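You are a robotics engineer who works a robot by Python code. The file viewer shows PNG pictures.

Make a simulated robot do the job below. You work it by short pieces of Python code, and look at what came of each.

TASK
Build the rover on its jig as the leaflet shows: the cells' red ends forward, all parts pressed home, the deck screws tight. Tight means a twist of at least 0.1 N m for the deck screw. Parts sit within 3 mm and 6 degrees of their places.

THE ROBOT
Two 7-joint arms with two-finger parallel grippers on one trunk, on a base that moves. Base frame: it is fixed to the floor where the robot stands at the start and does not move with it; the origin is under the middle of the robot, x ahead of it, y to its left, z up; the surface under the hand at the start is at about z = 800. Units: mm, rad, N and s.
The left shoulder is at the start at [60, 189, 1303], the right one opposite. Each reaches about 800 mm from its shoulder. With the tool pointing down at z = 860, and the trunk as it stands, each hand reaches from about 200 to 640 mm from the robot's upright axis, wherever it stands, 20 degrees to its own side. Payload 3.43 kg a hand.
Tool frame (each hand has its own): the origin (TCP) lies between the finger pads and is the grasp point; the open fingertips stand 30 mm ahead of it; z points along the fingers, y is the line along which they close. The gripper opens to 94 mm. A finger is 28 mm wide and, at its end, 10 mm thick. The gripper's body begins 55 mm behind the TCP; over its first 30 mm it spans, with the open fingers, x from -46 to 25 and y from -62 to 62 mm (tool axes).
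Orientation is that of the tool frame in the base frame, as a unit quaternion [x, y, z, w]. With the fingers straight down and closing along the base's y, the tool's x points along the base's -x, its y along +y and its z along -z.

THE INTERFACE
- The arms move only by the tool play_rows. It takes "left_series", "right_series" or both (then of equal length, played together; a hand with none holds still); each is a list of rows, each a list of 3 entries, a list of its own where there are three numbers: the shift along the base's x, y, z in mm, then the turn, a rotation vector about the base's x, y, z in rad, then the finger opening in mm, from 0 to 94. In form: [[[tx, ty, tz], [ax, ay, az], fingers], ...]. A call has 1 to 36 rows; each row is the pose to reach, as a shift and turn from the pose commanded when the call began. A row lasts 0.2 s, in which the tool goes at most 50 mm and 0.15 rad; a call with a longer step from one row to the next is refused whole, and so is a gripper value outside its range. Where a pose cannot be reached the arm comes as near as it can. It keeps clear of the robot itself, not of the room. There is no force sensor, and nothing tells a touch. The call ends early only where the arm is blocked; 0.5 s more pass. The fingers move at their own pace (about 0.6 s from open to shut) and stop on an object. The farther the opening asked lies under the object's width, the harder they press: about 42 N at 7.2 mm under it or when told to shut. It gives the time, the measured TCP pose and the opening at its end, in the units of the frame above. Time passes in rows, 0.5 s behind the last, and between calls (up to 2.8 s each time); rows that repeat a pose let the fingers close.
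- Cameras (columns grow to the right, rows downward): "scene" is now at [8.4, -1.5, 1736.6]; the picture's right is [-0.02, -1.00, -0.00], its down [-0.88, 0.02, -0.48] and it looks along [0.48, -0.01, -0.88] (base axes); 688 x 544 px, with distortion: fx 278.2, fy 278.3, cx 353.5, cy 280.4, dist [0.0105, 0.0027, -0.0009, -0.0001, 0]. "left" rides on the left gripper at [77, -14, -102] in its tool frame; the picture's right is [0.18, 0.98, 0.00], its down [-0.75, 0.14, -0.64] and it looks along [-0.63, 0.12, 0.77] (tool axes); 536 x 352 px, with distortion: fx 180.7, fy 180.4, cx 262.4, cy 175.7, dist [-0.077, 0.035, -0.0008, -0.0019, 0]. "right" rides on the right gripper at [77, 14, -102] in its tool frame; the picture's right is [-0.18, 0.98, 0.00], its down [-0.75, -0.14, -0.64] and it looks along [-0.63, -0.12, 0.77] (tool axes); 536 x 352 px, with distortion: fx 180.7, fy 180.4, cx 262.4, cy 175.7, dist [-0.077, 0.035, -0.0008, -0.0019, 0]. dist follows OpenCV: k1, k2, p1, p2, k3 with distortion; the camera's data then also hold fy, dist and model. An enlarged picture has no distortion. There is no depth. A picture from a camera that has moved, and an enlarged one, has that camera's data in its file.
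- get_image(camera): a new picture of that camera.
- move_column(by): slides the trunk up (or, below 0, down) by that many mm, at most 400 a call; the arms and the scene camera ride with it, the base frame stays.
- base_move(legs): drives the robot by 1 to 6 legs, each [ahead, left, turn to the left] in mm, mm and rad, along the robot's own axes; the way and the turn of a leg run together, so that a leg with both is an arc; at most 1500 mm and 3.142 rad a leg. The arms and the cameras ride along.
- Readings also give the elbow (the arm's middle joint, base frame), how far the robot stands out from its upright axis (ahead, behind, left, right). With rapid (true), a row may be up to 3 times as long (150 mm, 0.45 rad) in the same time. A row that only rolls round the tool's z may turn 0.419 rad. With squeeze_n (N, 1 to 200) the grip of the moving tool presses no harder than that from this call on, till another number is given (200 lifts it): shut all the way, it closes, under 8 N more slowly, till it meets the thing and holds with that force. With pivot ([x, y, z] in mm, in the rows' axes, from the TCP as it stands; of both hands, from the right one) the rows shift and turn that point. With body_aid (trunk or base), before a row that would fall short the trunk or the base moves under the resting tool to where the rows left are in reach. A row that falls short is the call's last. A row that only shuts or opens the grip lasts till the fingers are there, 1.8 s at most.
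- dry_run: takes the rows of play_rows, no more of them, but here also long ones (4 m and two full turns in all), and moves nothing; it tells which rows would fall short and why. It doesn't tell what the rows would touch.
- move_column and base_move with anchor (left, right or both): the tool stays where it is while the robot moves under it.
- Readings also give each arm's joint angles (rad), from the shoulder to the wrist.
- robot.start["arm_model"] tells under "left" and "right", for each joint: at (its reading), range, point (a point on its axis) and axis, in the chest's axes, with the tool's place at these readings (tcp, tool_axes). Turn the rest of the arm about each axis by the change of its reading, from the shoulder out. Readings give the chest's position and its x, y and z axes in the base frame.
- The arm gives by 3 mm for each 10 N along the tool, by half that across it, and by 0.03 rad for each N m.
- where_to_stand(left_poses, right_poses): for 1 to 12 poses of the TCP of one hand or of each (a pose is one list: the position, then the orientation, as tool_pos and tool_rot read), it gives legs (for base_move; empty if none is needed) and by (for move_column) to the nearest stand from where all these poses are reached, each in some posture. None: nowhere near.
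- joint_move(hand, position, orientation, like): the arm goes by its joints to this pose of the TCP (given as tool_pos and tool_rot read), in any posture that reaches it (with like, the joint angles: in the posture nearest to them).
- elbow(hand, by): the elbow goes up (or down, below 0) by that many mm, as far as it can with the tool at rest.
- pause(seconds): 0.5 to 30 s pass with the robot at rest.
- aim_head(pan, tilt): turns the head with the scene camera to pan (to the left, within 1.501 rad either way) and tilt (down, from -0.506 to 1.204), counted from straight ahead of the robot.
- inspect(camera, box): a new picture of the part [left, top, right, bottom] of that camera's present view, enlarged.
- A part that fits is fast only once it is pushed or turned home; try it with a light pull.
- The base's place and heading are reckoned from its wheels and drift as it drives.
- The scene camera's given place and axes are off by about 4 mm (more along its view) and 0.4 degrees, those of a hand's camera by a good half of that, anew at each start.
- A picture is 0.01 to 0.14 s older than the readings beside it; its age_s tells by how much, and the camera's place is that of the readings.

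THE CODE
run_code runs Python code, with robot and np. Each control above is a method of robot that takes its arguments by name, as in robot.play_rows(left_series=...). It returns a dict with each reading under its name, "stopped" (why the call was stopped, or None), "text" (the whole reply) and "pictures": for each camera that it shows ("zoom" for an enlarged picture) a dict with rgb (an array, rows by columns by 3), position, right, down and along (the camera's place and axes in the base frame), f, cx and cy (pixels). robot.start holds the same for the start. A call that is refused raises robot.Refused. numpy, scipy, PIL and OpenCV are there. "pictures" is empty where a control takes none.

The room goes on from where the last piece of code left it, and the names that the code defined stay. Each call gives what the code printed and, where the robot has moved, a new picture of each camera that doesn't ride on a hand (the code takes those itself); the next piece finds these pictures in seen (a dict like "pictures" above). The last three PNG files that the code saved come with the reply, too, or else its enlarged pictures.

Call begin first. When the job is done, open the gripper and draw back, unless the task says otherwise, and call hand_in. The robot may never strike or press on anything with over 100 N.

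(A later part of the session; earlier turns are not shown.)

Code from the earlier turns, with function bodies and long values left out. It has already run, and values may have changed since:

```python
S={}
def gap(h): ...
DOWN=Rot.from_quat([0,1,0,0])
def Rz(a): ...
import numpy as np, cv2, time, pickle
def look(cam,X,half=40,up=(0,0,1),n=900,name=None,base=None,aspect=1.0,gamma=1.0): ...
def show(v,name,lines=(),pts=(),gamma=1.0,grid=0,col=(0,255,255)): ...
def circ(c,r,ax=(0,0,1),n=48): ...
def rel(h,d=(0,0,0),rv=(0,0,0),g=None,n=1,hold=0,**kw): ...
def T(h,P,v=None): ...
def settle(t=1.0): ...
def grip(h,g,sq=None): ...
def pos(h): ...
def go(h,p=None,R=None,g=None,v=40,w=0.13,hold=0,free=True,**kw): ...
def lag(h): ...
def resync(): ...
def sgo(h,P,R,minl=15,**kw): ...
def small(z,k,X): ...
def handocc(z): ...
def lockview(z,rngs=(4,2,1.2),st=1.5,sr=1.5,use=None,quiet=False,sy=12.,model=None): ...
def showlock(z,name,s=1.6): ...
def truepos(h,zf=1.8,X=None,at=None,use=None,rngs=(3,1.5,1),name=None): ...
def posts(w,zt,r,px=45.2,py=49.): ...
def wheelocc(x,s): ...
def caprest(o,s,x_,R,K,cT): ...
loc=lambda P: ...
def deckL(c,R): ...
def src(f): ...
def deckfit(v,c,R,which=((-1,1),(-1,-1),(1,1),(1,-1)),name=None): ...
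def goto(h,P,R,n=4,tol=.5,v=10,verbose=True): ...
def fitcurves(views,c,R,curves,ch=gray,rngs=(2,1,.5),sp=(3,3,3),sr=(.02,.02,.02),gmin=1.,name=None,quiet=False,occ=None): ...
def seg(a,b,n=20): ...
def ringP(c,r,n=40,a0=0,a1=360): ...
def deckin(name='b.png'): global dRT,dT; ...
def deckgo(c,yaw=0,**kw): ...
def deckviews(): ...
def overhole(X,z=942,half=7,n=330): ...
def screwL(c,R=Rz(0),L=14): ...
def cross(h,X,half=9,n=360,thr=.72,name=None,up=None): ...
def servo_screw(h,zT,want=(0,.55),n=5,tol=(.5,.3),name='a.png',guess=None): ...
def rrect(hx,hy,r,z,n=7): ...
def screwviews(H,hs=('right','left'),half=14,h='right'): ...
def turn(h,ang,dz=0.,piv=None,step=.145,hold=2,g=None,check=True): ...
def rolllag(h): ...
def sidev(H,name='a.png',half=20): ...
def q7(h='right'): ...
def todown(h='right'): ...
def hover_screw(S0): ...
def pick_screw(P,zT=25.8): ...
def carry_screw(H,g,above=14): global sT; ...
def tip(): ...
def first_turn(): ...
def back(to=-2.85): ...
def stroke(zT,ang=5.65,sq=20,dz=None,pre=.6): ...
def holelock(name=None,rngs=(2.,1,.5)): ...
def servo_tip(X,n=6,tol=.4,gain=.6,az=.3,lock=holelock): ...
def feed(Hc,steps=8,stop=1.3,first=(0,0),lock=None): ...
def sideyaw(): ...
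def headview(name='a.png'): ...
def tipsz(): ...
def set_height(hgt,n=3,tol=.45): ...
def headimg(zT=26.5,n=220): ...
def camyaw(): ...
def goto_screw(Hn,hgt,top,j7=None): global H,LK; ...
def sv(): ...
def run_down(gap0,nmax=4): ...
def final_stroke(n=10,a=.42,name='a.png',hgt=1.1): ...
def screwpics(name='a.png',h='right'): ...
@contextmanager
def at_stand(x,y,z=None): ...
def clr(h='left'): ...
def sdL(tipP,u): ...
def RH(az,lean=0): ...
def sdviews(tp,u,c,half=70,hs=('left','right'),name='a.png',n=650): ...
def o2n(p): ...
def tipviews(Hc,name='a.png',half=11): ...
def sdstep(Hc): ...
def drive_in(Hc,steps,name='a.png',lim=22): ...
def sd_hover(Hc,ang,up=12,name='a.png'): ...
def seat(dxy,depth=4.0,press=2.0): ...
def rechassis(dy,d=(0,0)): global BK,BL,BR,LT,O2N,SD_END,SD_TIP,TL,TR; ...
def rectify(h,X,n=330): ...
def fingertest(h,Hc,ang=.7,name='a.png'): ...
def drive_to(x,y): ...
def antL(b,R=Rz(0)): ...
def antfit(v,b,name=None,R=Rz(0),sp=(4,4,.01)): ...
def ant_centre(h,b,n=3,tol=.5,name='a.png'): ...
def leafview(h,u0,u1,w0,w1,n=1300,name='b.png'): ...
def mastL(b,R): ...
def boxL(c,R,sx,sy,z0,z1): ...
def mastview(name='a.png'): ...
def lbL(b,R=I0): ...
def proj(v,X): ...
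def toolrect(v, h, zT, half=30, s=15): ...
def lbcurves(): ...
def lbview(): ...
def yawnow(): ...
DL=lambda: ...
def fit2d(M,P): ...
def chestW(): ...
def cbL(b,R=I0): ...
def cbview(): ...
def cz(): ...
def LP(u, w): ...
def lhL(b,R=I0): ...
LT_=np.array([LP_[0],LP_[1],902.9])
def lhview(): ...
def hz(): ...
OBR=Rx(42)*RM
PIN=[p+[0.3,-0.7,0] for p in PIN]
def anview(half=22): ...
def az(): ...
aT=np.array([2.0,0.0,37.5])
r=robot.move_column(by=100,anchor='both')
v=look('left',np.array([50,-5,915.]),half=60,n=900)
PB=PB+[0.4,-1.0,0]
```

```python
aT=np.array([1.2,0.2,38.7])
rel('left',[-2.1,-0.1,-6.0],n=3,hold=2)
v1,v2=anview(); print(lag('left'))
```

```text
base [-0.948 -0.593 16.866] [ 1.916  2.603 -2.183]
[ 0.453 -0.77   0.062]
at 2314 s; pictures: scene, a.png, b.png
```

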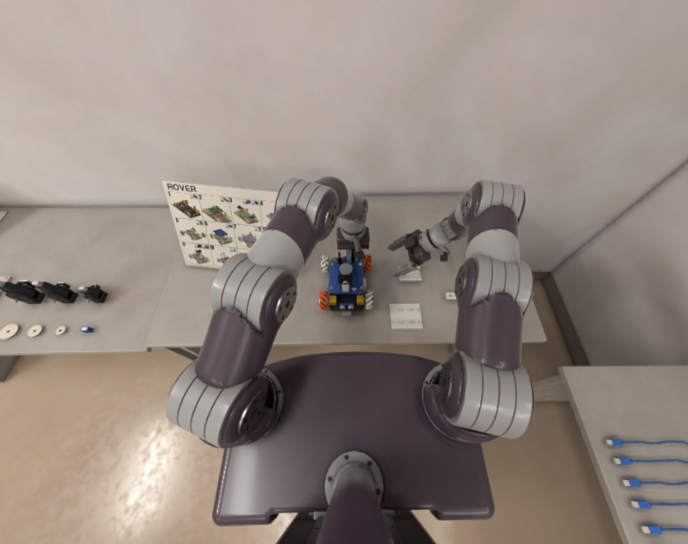

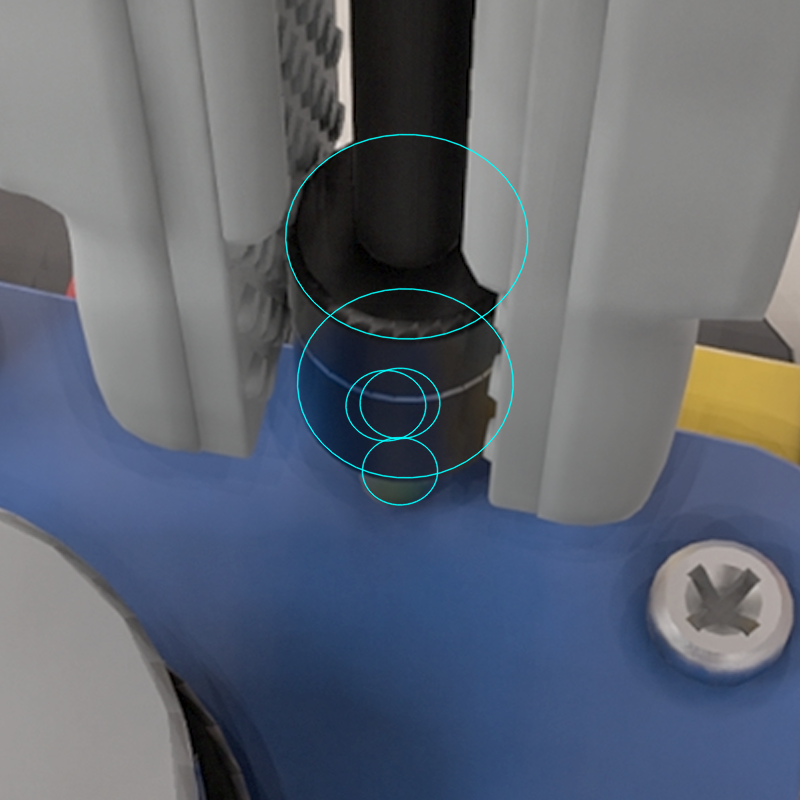

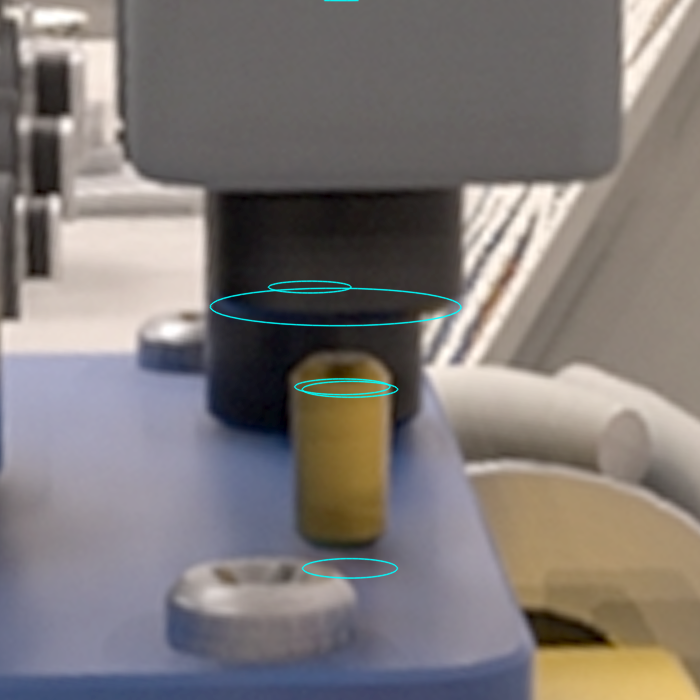

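```python
rel('left',[0.3,0.5,-2.0],n=2,hold=2); print(T('left',aT)-PB,lag('left'))
blocked=False
for k in range(6):
    rel('left',[0,0,-2.1],n=1,hold=1); l=lag('left'); z=(T('left',aT)-PB)[2]; print(T('left',aT)-PB,l)
    if l[2]>3.5 and z>6: blocked=True; break
if not blocked:
    zs=[]
    for k in range(8):
        rel('left',[0,0,-1.6],n=1,hold=1); l=lag('left'); print(T('left',aT)-PB,l); zs.append((T('left',aT)-PB)[2])
        if l[2]>7.5: break
    settle(0.5)
Xv=PB+[0,0,6]
vp=look('right',Xv,half=22,n=700); show(vp,'a.png',gamma=0.55)
```

```text
[ 1.088 -0.408 16.196] [ 2.118 -1.053  1.395]
[-0.473  1.377 13.442] [0.628 0.7   0.739]
[-0.38   1.323 12.836] [0.61  0.694 2.236]
[-0.28   0.445  9.305] [ 0.802 -0.122  0.803]
[-0.319  1.597  7.495] [0.657 1.091 1.096]
[-0.027  1.499  5.786] [0.913 1.007 1.488]
[0.002 2.462 3.189] [1.076 1.908 0.987]
[0.691 1.342 3.177] [1.622 0.83  2.579]
[0.592 2.423 2.725] [1.583 1.885 3.726]
[0.495 0.049 3.493] [ 1.455 -0.514  6.094]
[0.298 2.306 2.249] [1.306 1.718 6.449]
[1.328 1.665 2.753] [2.257 1.107 8.556]
at 2321 s; pictures: scene, a.png
```

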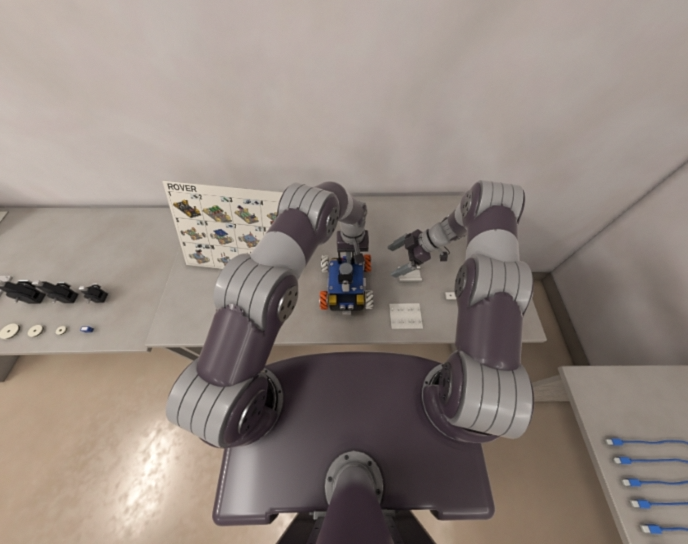

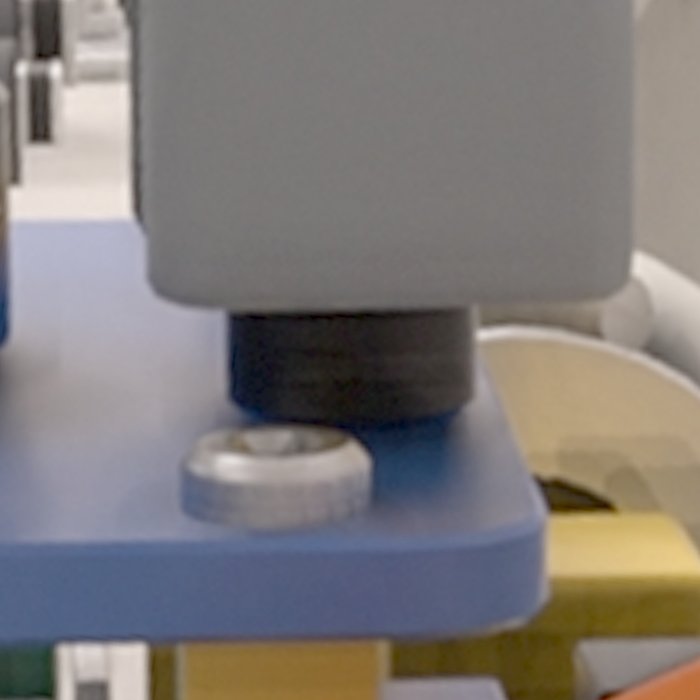

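```python
zseat=np.mean(zs[-4:])
rel('left',[0,0,zseat-1.0-az()],n=3,hold=1); print(T('left',aT)-PB,lag('left'))
grip('left',20); grip('left',0,sq=5)
va=look('right',Xv,half=22,n=700); show(va,'b.png',gamma=0.55)
rel('left',[0,0,5],n=5,hold=2); print(T('left',aT)-PB,lag('left'),gap('left'))
vb=look('right',Xv,half=22,n=700); show(vb,'c.png',gamma=0.55)
```

```text
[0.493 2.765 2.876] [1.499 2.194 1.07 ]
grip left 20 -> 19.7
grip left 0 -> 15.6
[-1.341  2.566  5.648] [-0.358  1.771 -1.159] 15.5
at 2326 s; pictures: scene, b.png, c.png
```

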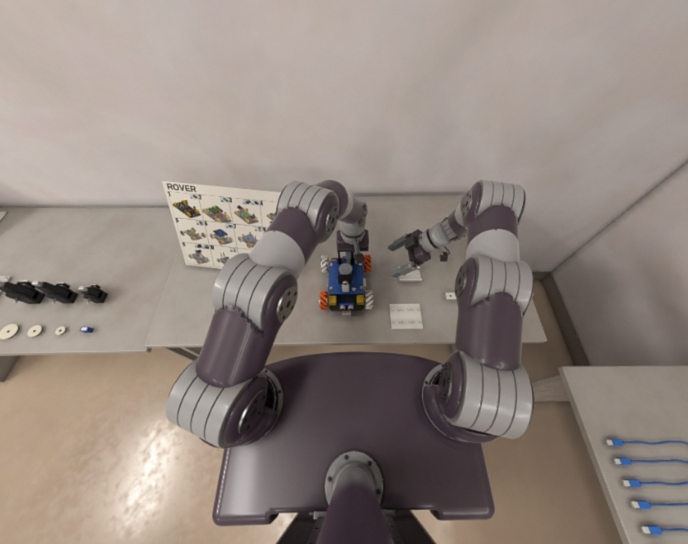

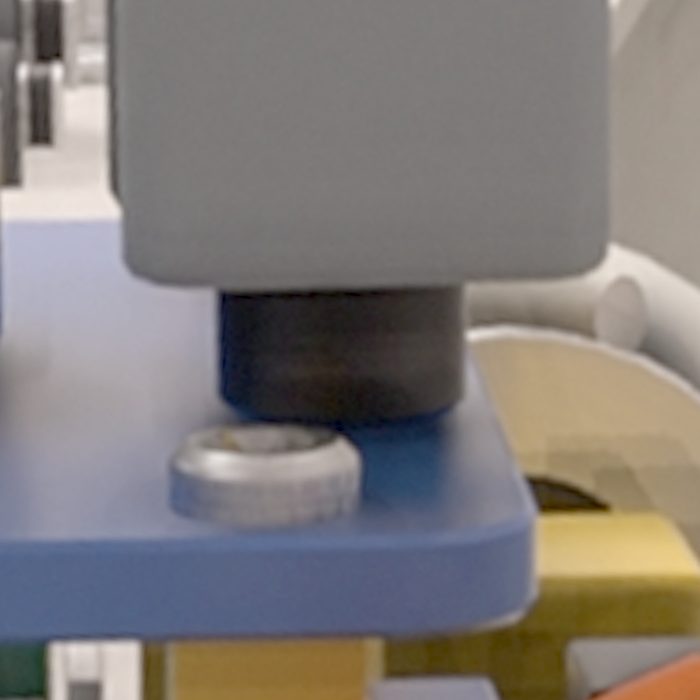

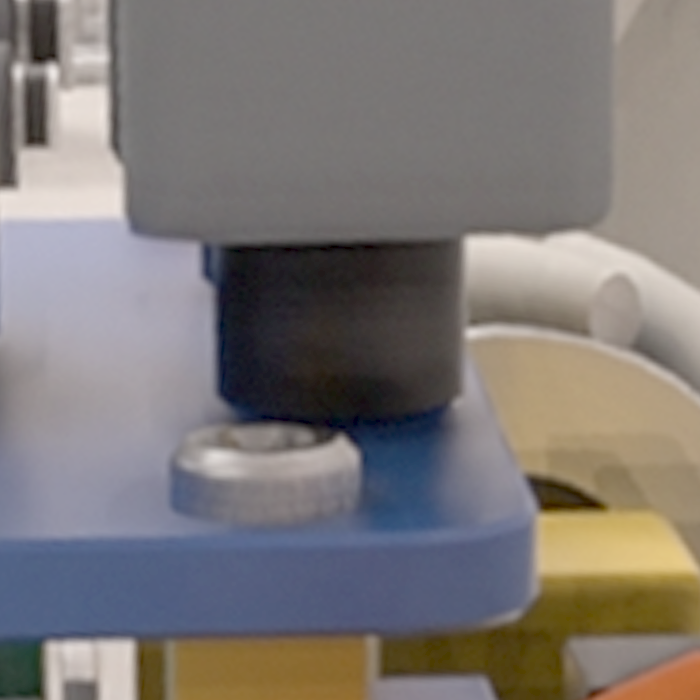

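```python
grip('left',21,sq=6)
go('left',pos('left')+[0,0,30],DOWN,v=20)
go('left',pos('left')*[1,1,0]+[0,0,1020],DOWN,v=30)
grip('left',58)
go('right',[15,-175,935],OBR,v=30)
sgo('left',[LT_[0],LT_[1],1020],DOWN)
sgo('left',[LT_[0],LT_[1]-0.5,962],DOWN,v=20); settle(0.5)
v1=look('left',LT_+[0,0,18],half=50,n=800); show(v1,'a.png',lines=lhL(LT_+[0,0,2]),gamma=0.8)
v2=look('right',LT_+[0,0,14],half=45,n=800); show(v2,'b.png',gamma=0.7)
```

```text
grip left 21 -> 20.4
grip left 58 -> 57.9
at 2334 s; pictures: scene, a.png, b.png
```

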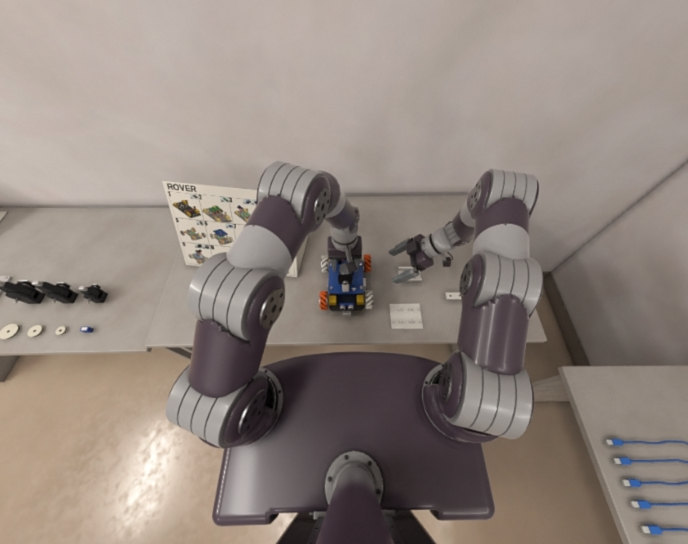

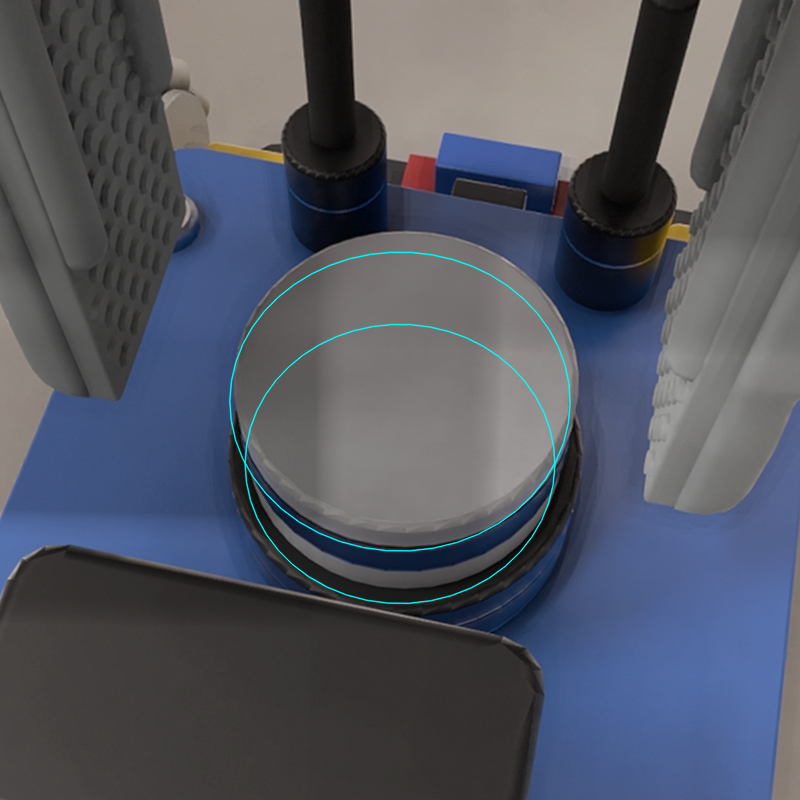

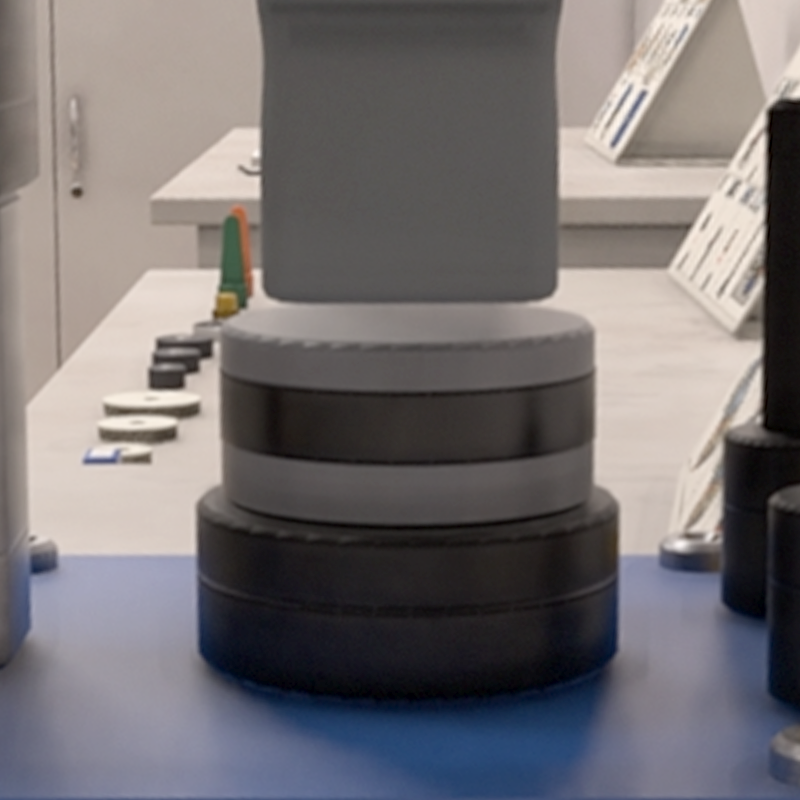

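```python
rel('left',[0,-0.2,-18],n=6,hold=2)
grip('left',0,sq=6); print(lag('left'))
Xv=LT_+[0,0,8]
va=look('right',Xv,half=36,n=800,aspect=0.8); show(va,'a.png',gamma=0.7)
rel('left',[0,0,6],n=5,hold=2); print(lag('left'),gap('left'))
vb=look('right',Xv,half=36,n=800,aspect=0.8); show(vb,'b.png',gamma=0.7)
```

```text
grip left 0 -> 41.4
[2.394 0.33  1.358]
[ 1.521 -0.114 -1.32 ] 41.3
at 2339 s; pictures: scene, a.png, b.png
```

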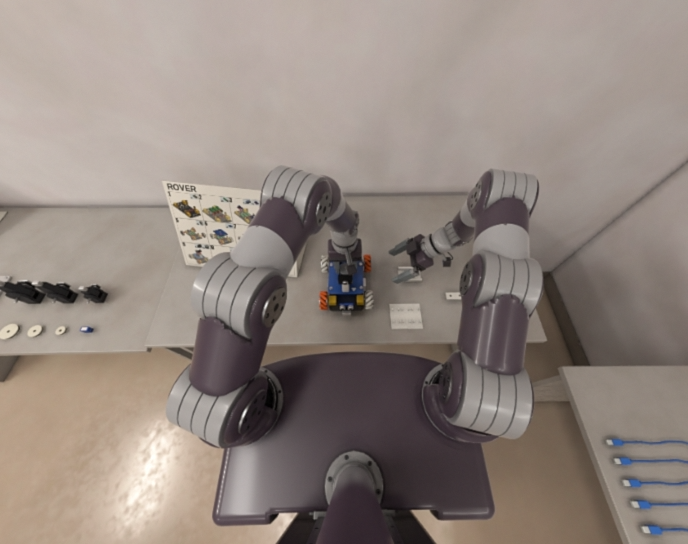

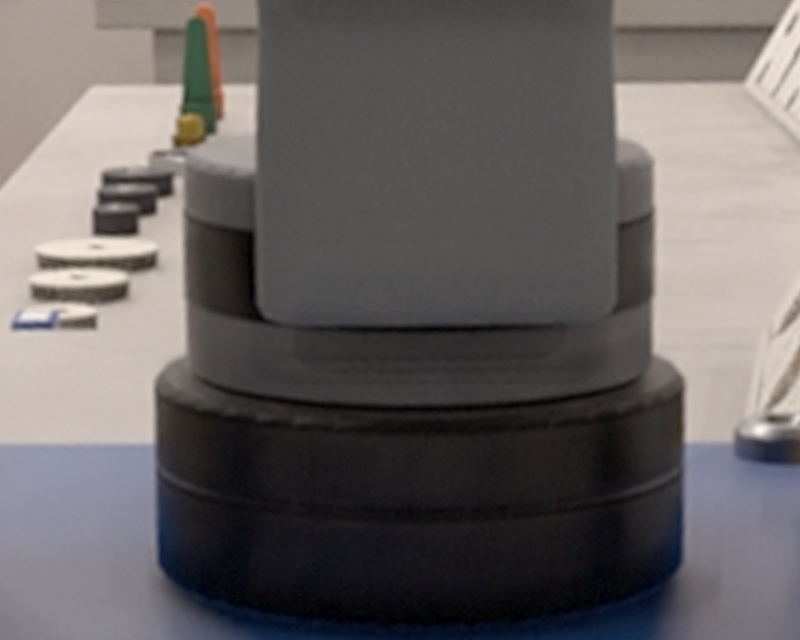

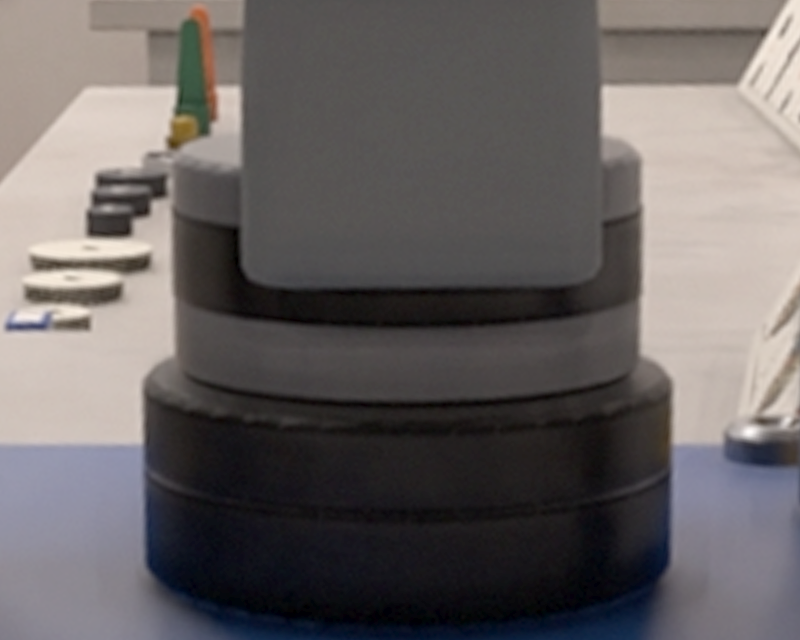

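```python
grip('left',60)
go('left',pos('left')*[1,1,0]+[0,0,1020],DOWN,v=30)
go('right',[-40,-175,975],OBR,v=30)
CBX=np.array([-47.0,-0.4,939.5]); RCL=Rz(-1.4)*DOWN
sgo('left',[CBX[0],CBX[1],1020],RCL)
sgo('left',[CBX[0],CBX[1],998],RCL,v=20); settle(0.5)
v1=look('left',CBX+[0,0,18],half=45,n=800); show(v1,'a.png',lines=cbL(CBX,Rz(-1.4)),gamma=0.8)
v2=look('right',CBX+[0,0,14],half=35,n=700); show(v2,'b.png',gamma=0.7)
```

```text
grip left 60 -> 60.2
at 2344 s; pictures: scene, a.png, b.png
```

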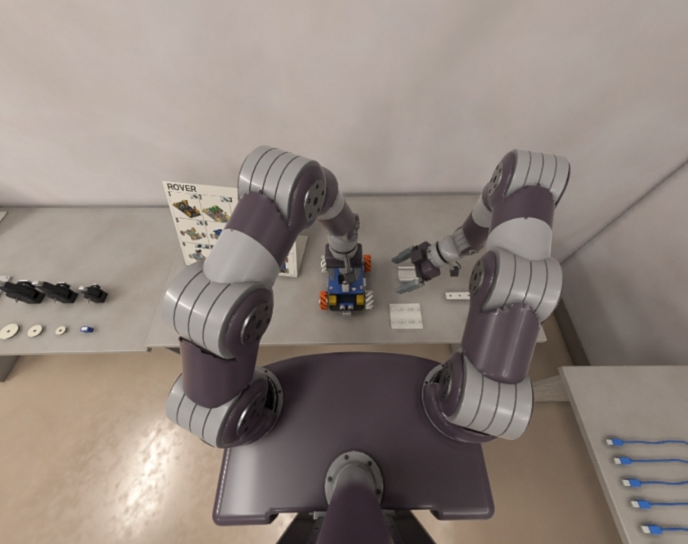

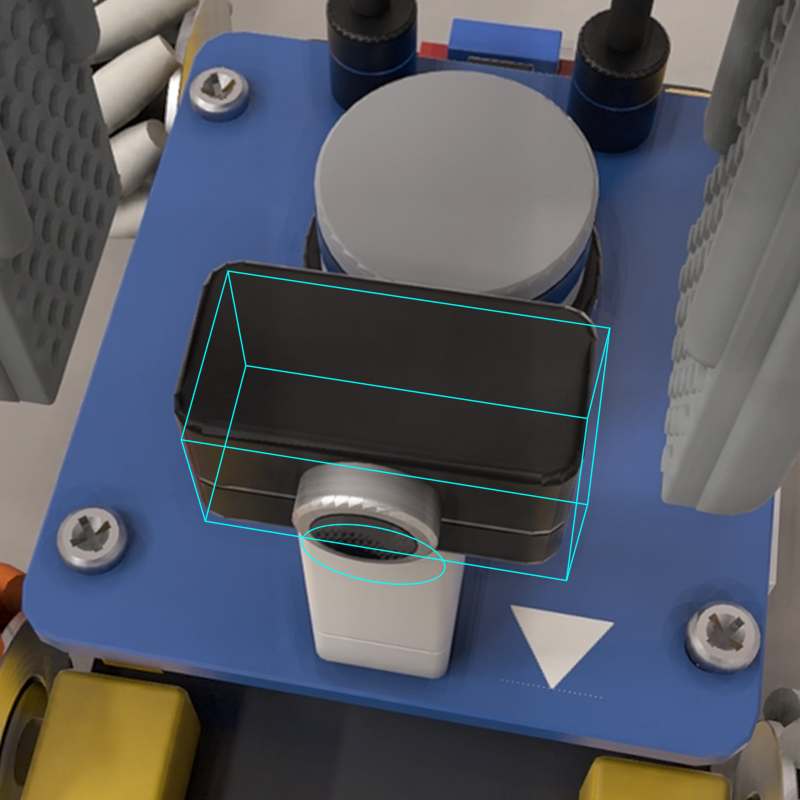

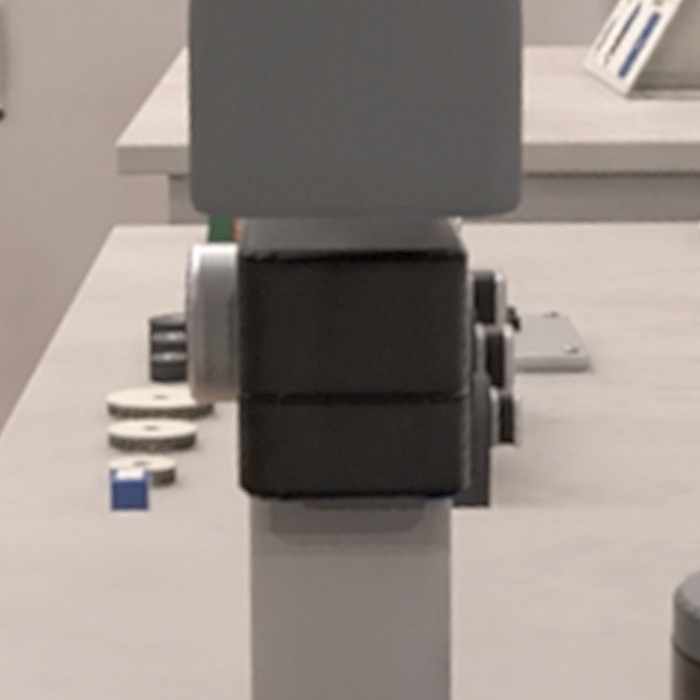

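```python
rel('left',[0,0.9,-18],n=6,hold=2); print(lag('left'))
grip('left',0,sq=3.5); print(lag('left'))
Xv=CBX+[0,0,0]
va=look('right',Xv,half=35,n=700); show(va,'a.png',gamma=0.7)
rel('left',[0,0,6],n=6,hold=2); print(lag('left'),gap('left'))
vb=look('right',Xv,half=35,n=700); show(vb,'b.png',gamma=0.7)
```

```text
[0.018 1.35  2.507]
grip left 0 -> 43.6
[-0.349 -0.407  1.19 ]
[ 0.132 -0.225 -1.537] 43.5
at 2350 s; pictures: scene, a.png, b.png
```

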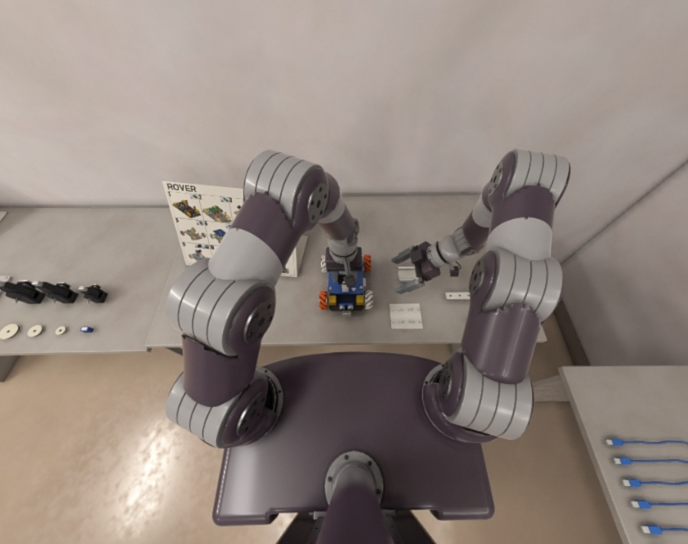

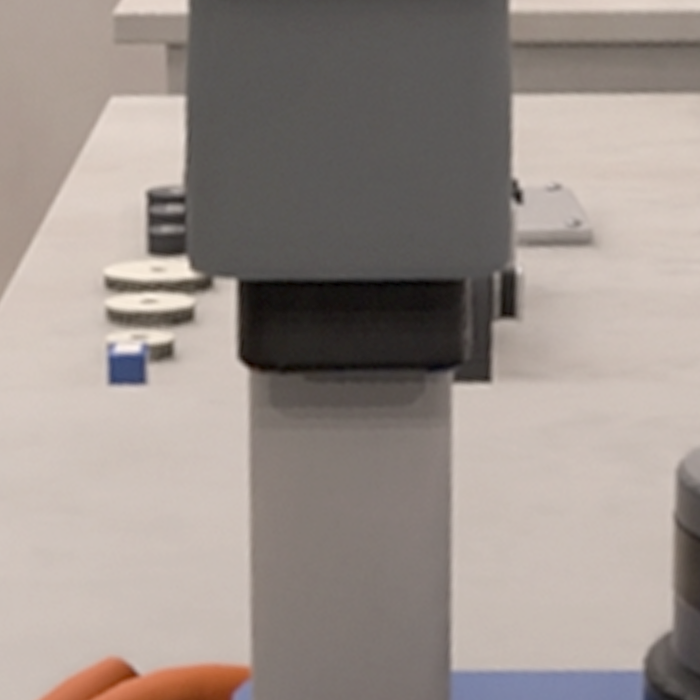

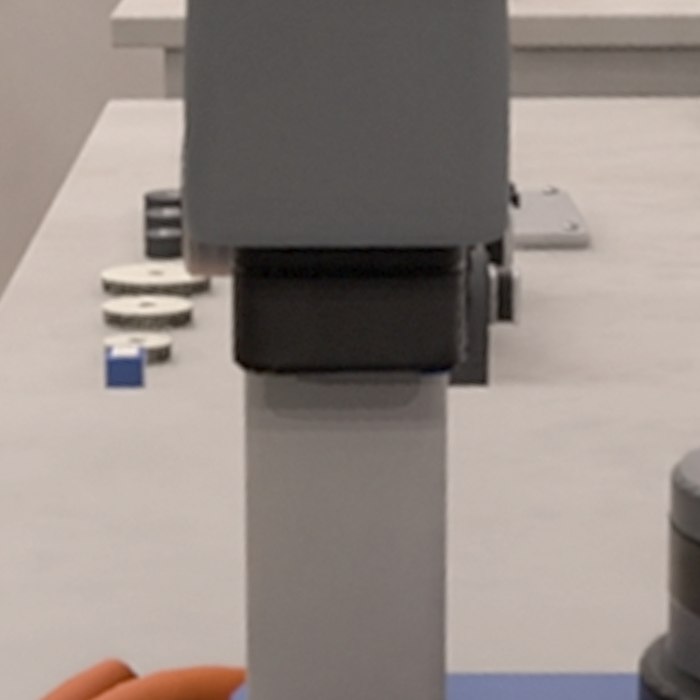

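```python
grip('left',70)
go('left',pos('left')*[1,1,0]+[0,0,1050],RCL,v=30)
grip('left',94,sq=200)
sgo('left',[20,14,1075],DOWN); settle(0.5)
vT=look('left',np.array([0,0,850.]),half=135,n=1200,up=(1,0,0)); show(vT,'a.png',gamma=0.7)
go('right',[0,-230,940],OBR,v=30); settle(0.5)
vS=look('right',np.array([0,-40,870.]),half=125,n=1300,aspect=0.7); show(vS,'b.png',gamma=0.7)
```

```text
grip left 70 -> 69.4
grip left 94 -> 93.8
at 2355 s; pictures: scene, a.png, b.png
```

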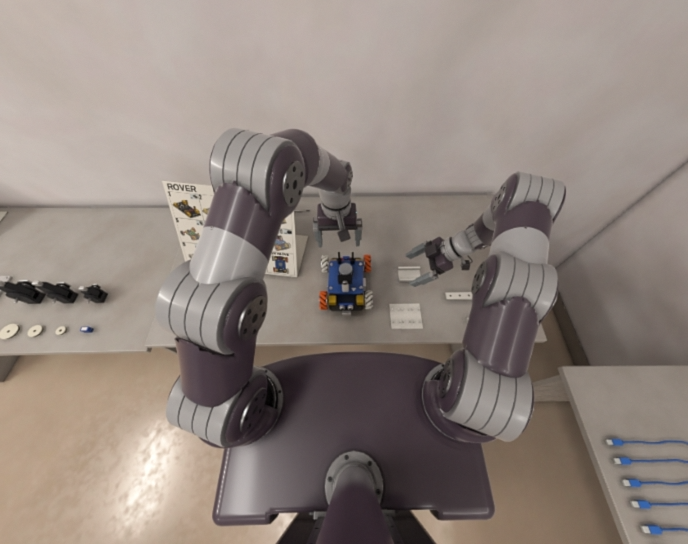

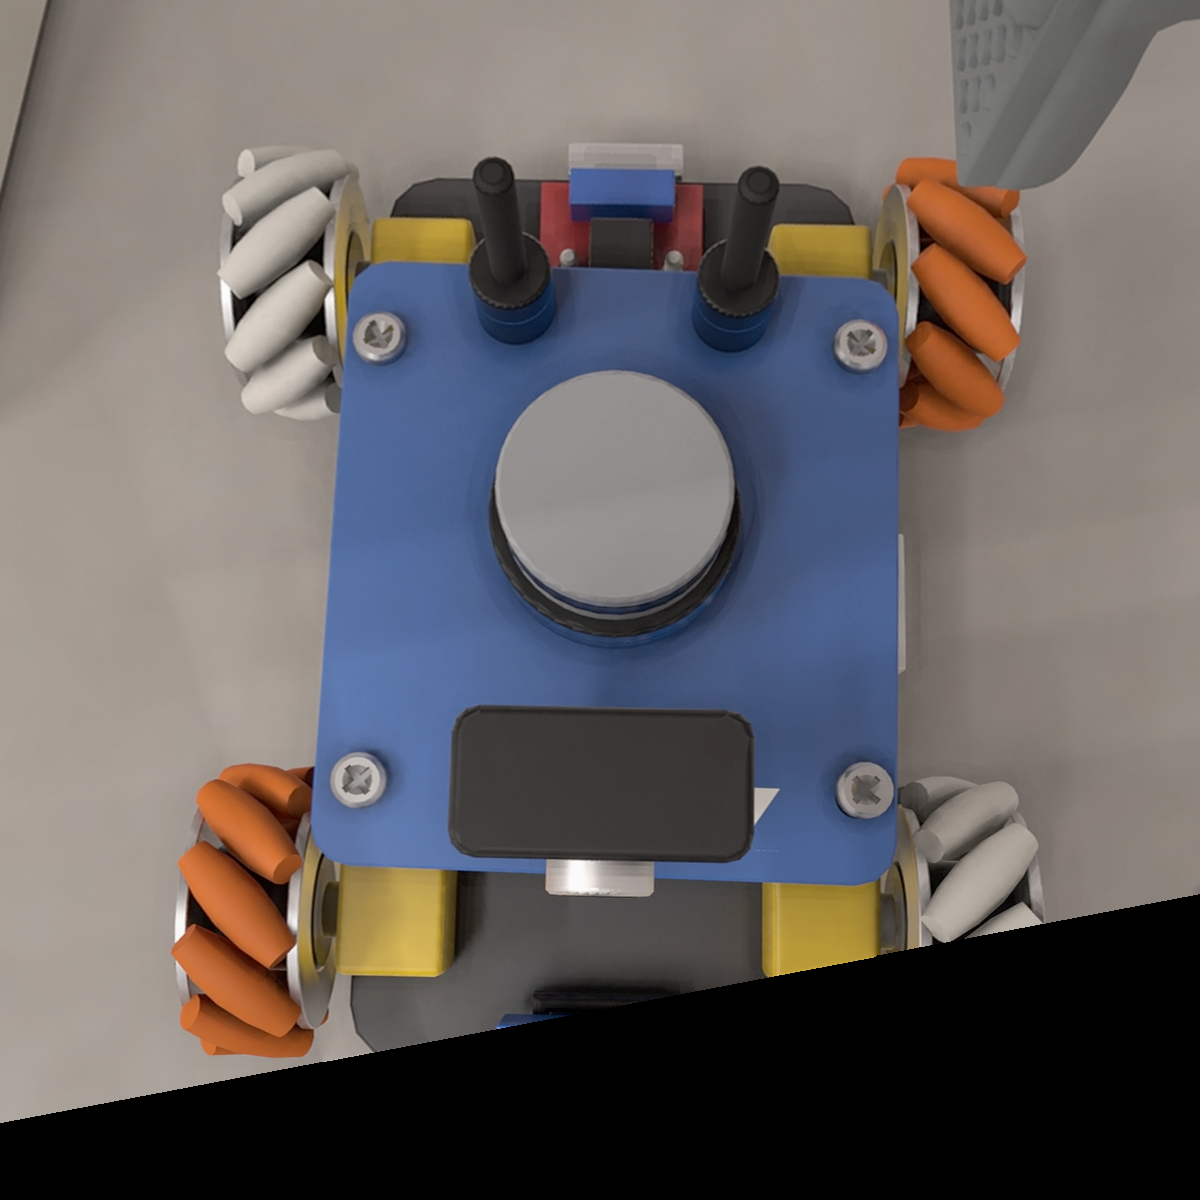

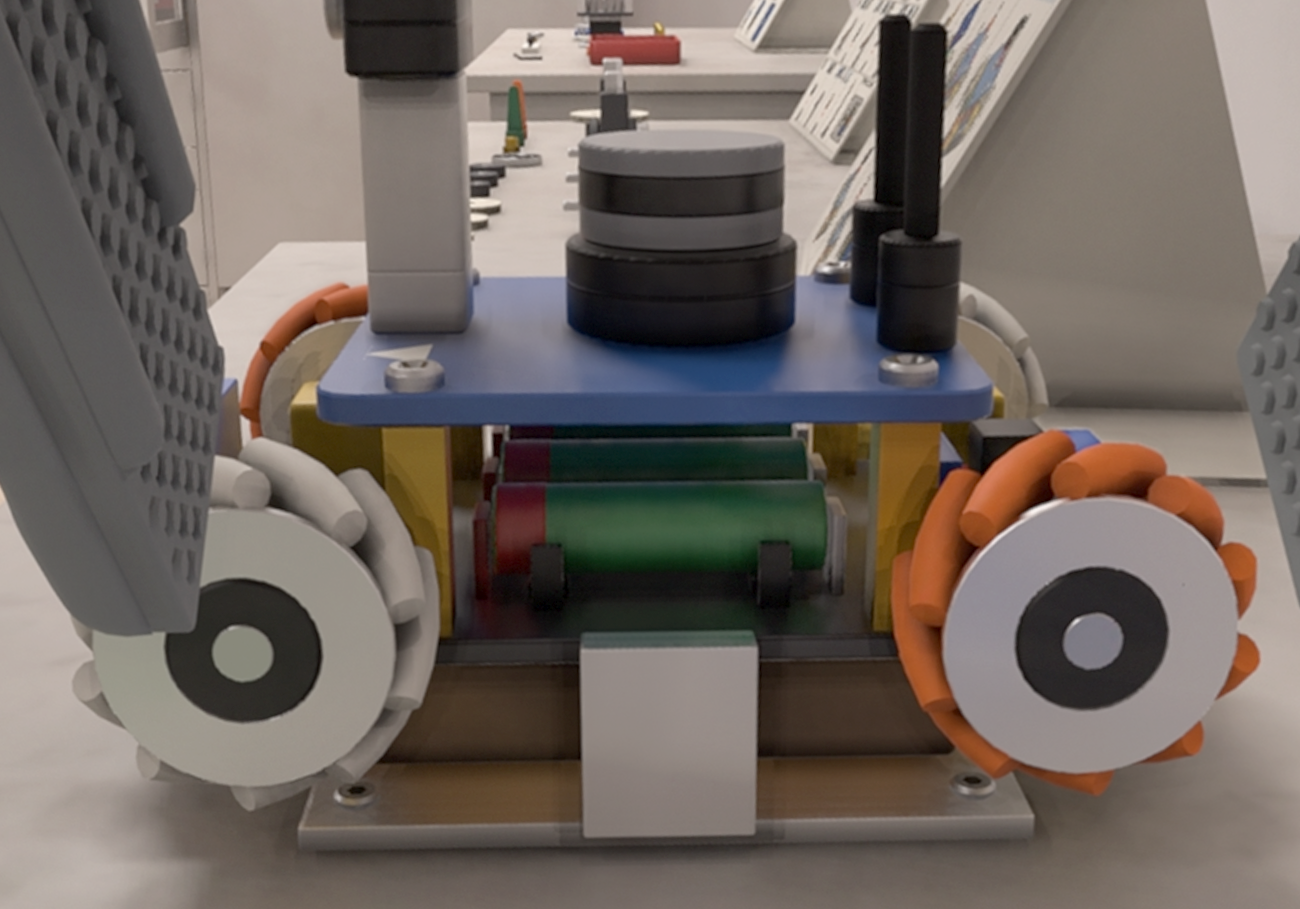

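```python
sgo('left',[-40,14,1090],DOWN); settle(0.5)
vT=look('left',np.array([-20,0,850.]),half=135,n=1100,up=(1,0,0)); show(vT,'a.png',gamma=0.7)
sgo('left',[-170,380,1110],DOWN)
go('right',[-40,-260,1040],OBR,v=40)
go('right',[-130,-380,1100],OBR,v=40)
settle(1.0)
print(pos('left'),gap('left'),pos('right'),gap('right'))
v=look('scene',np.array([0,0,860.]),half=150,n=900,up=(1,0,0)); show(v,'b.png',gamma=0.7)
v=look('scene',np.array([80,0,820.]),half=560,n=1500,up=(1,0,0),aspect=0.6); show(v,'c.png',gamma=0.8)
```

```text
[-168.537  383.19  1110.213] 93.8 [-130.046 -377.018 1099.918] 93.8
at 2364 s; pictures: scene, a.png, b.png, c.png
```

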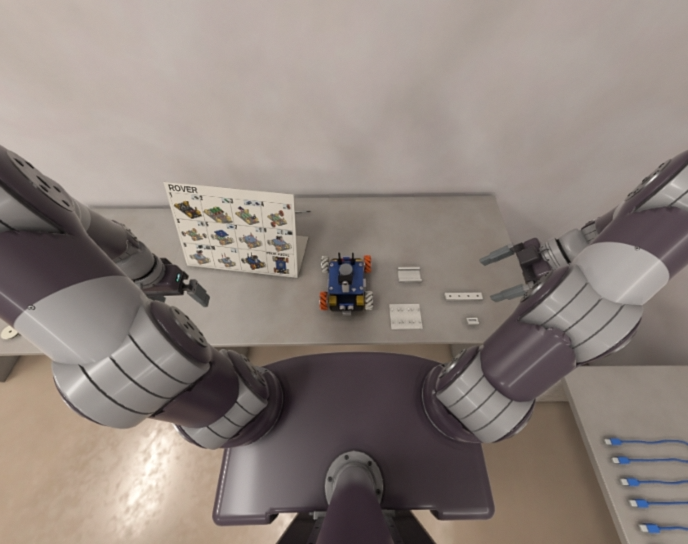

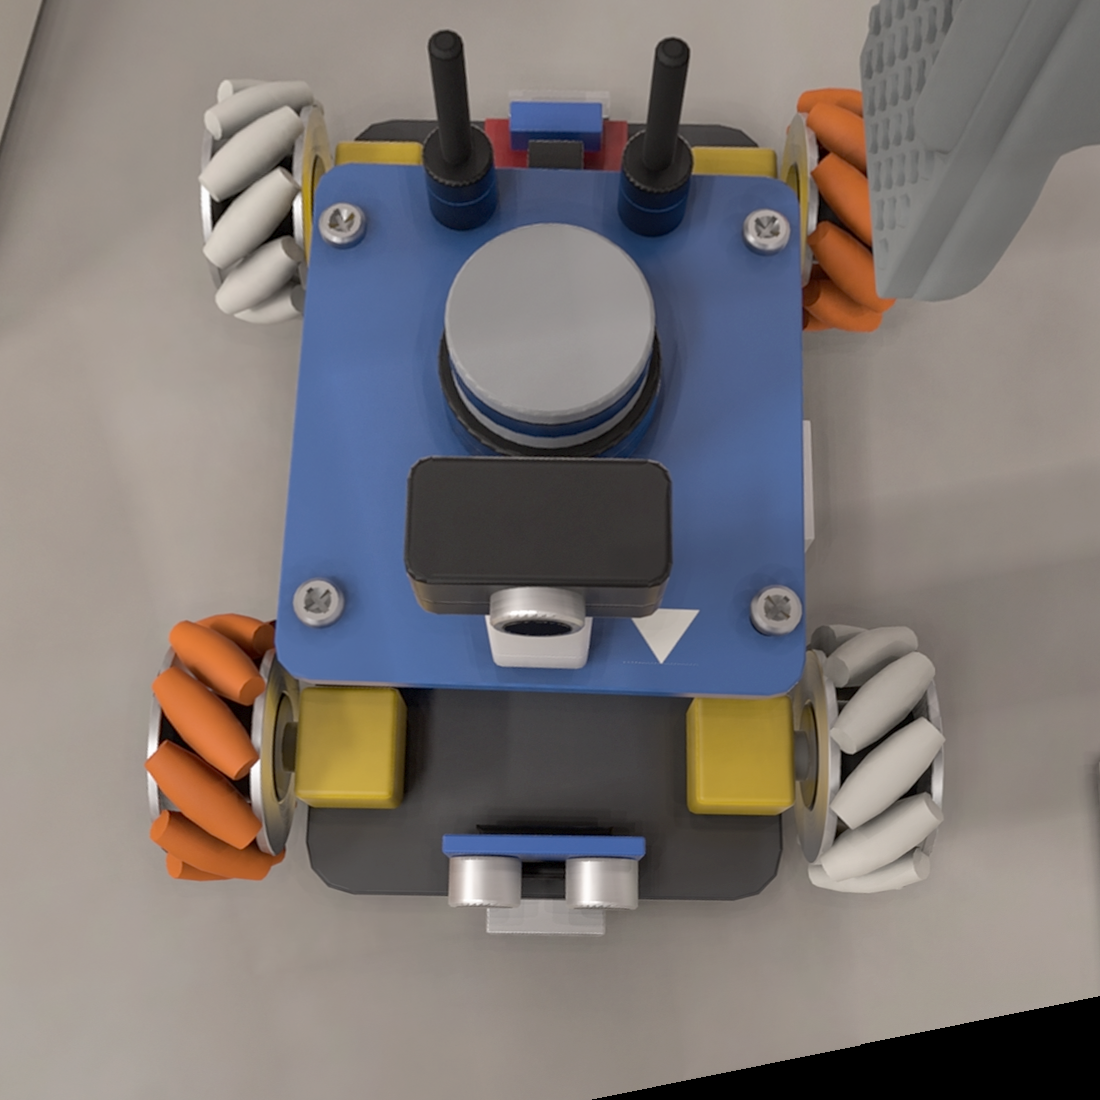

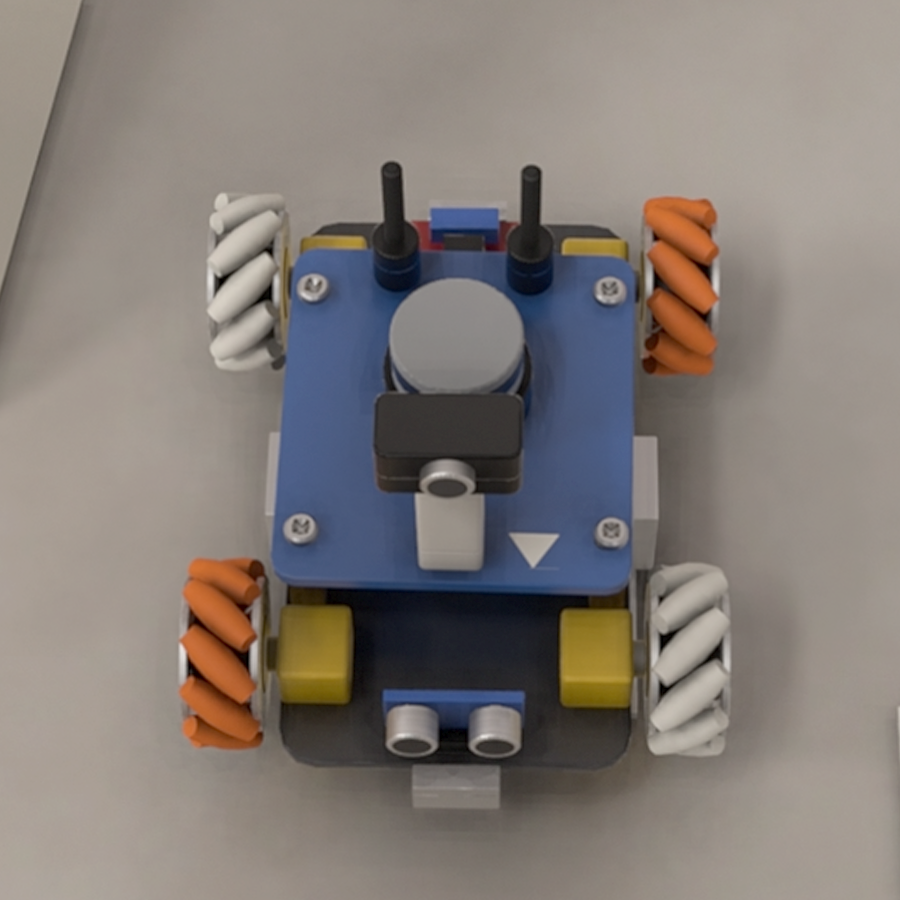

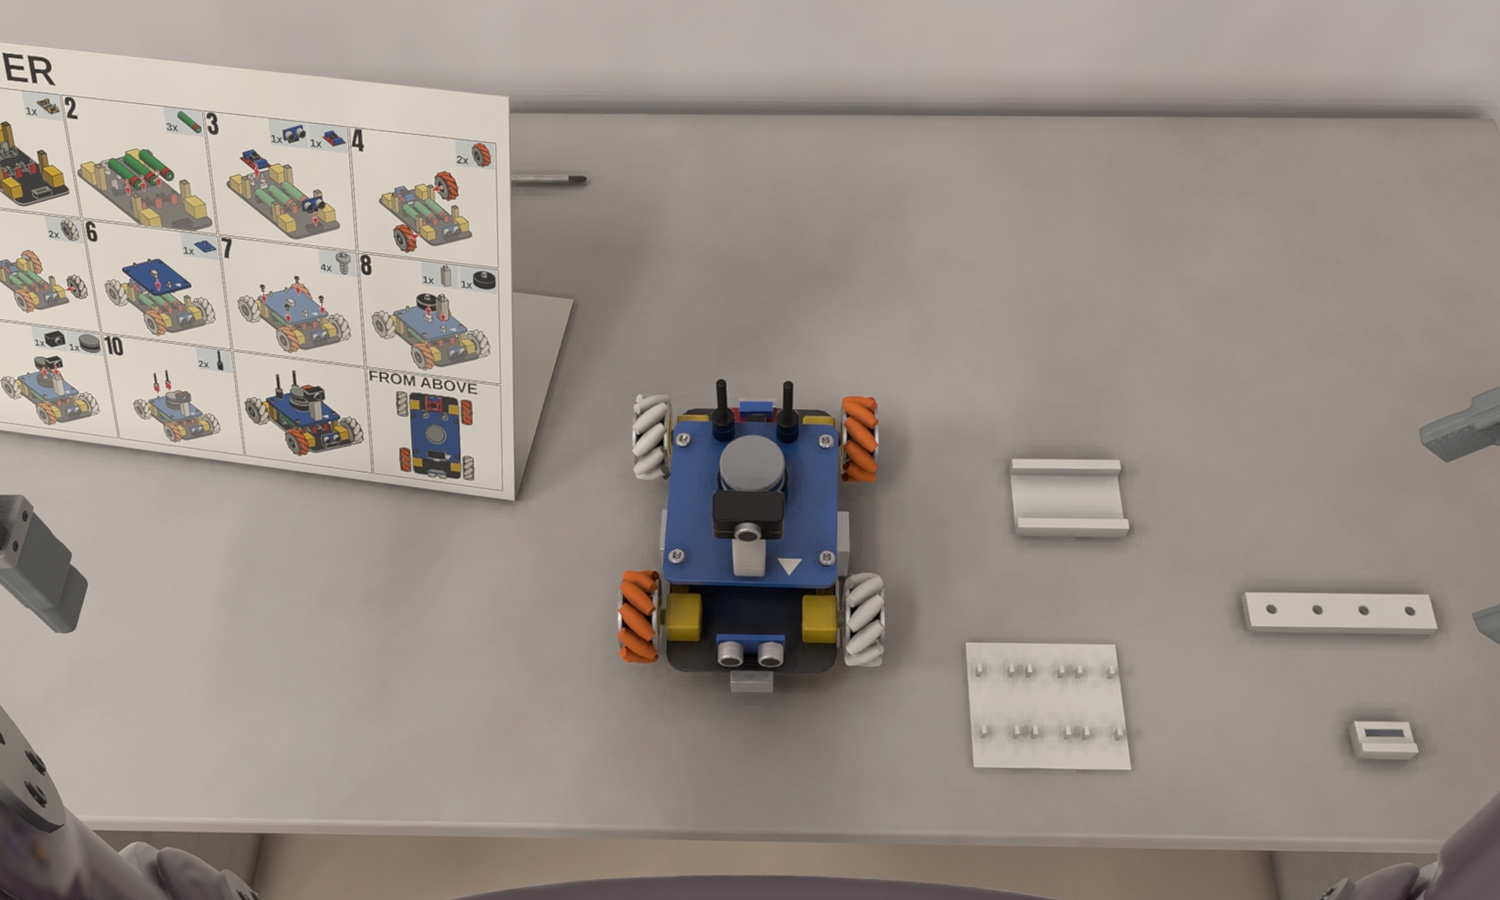

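Request:
hand_in()

```text
Handed in.
```

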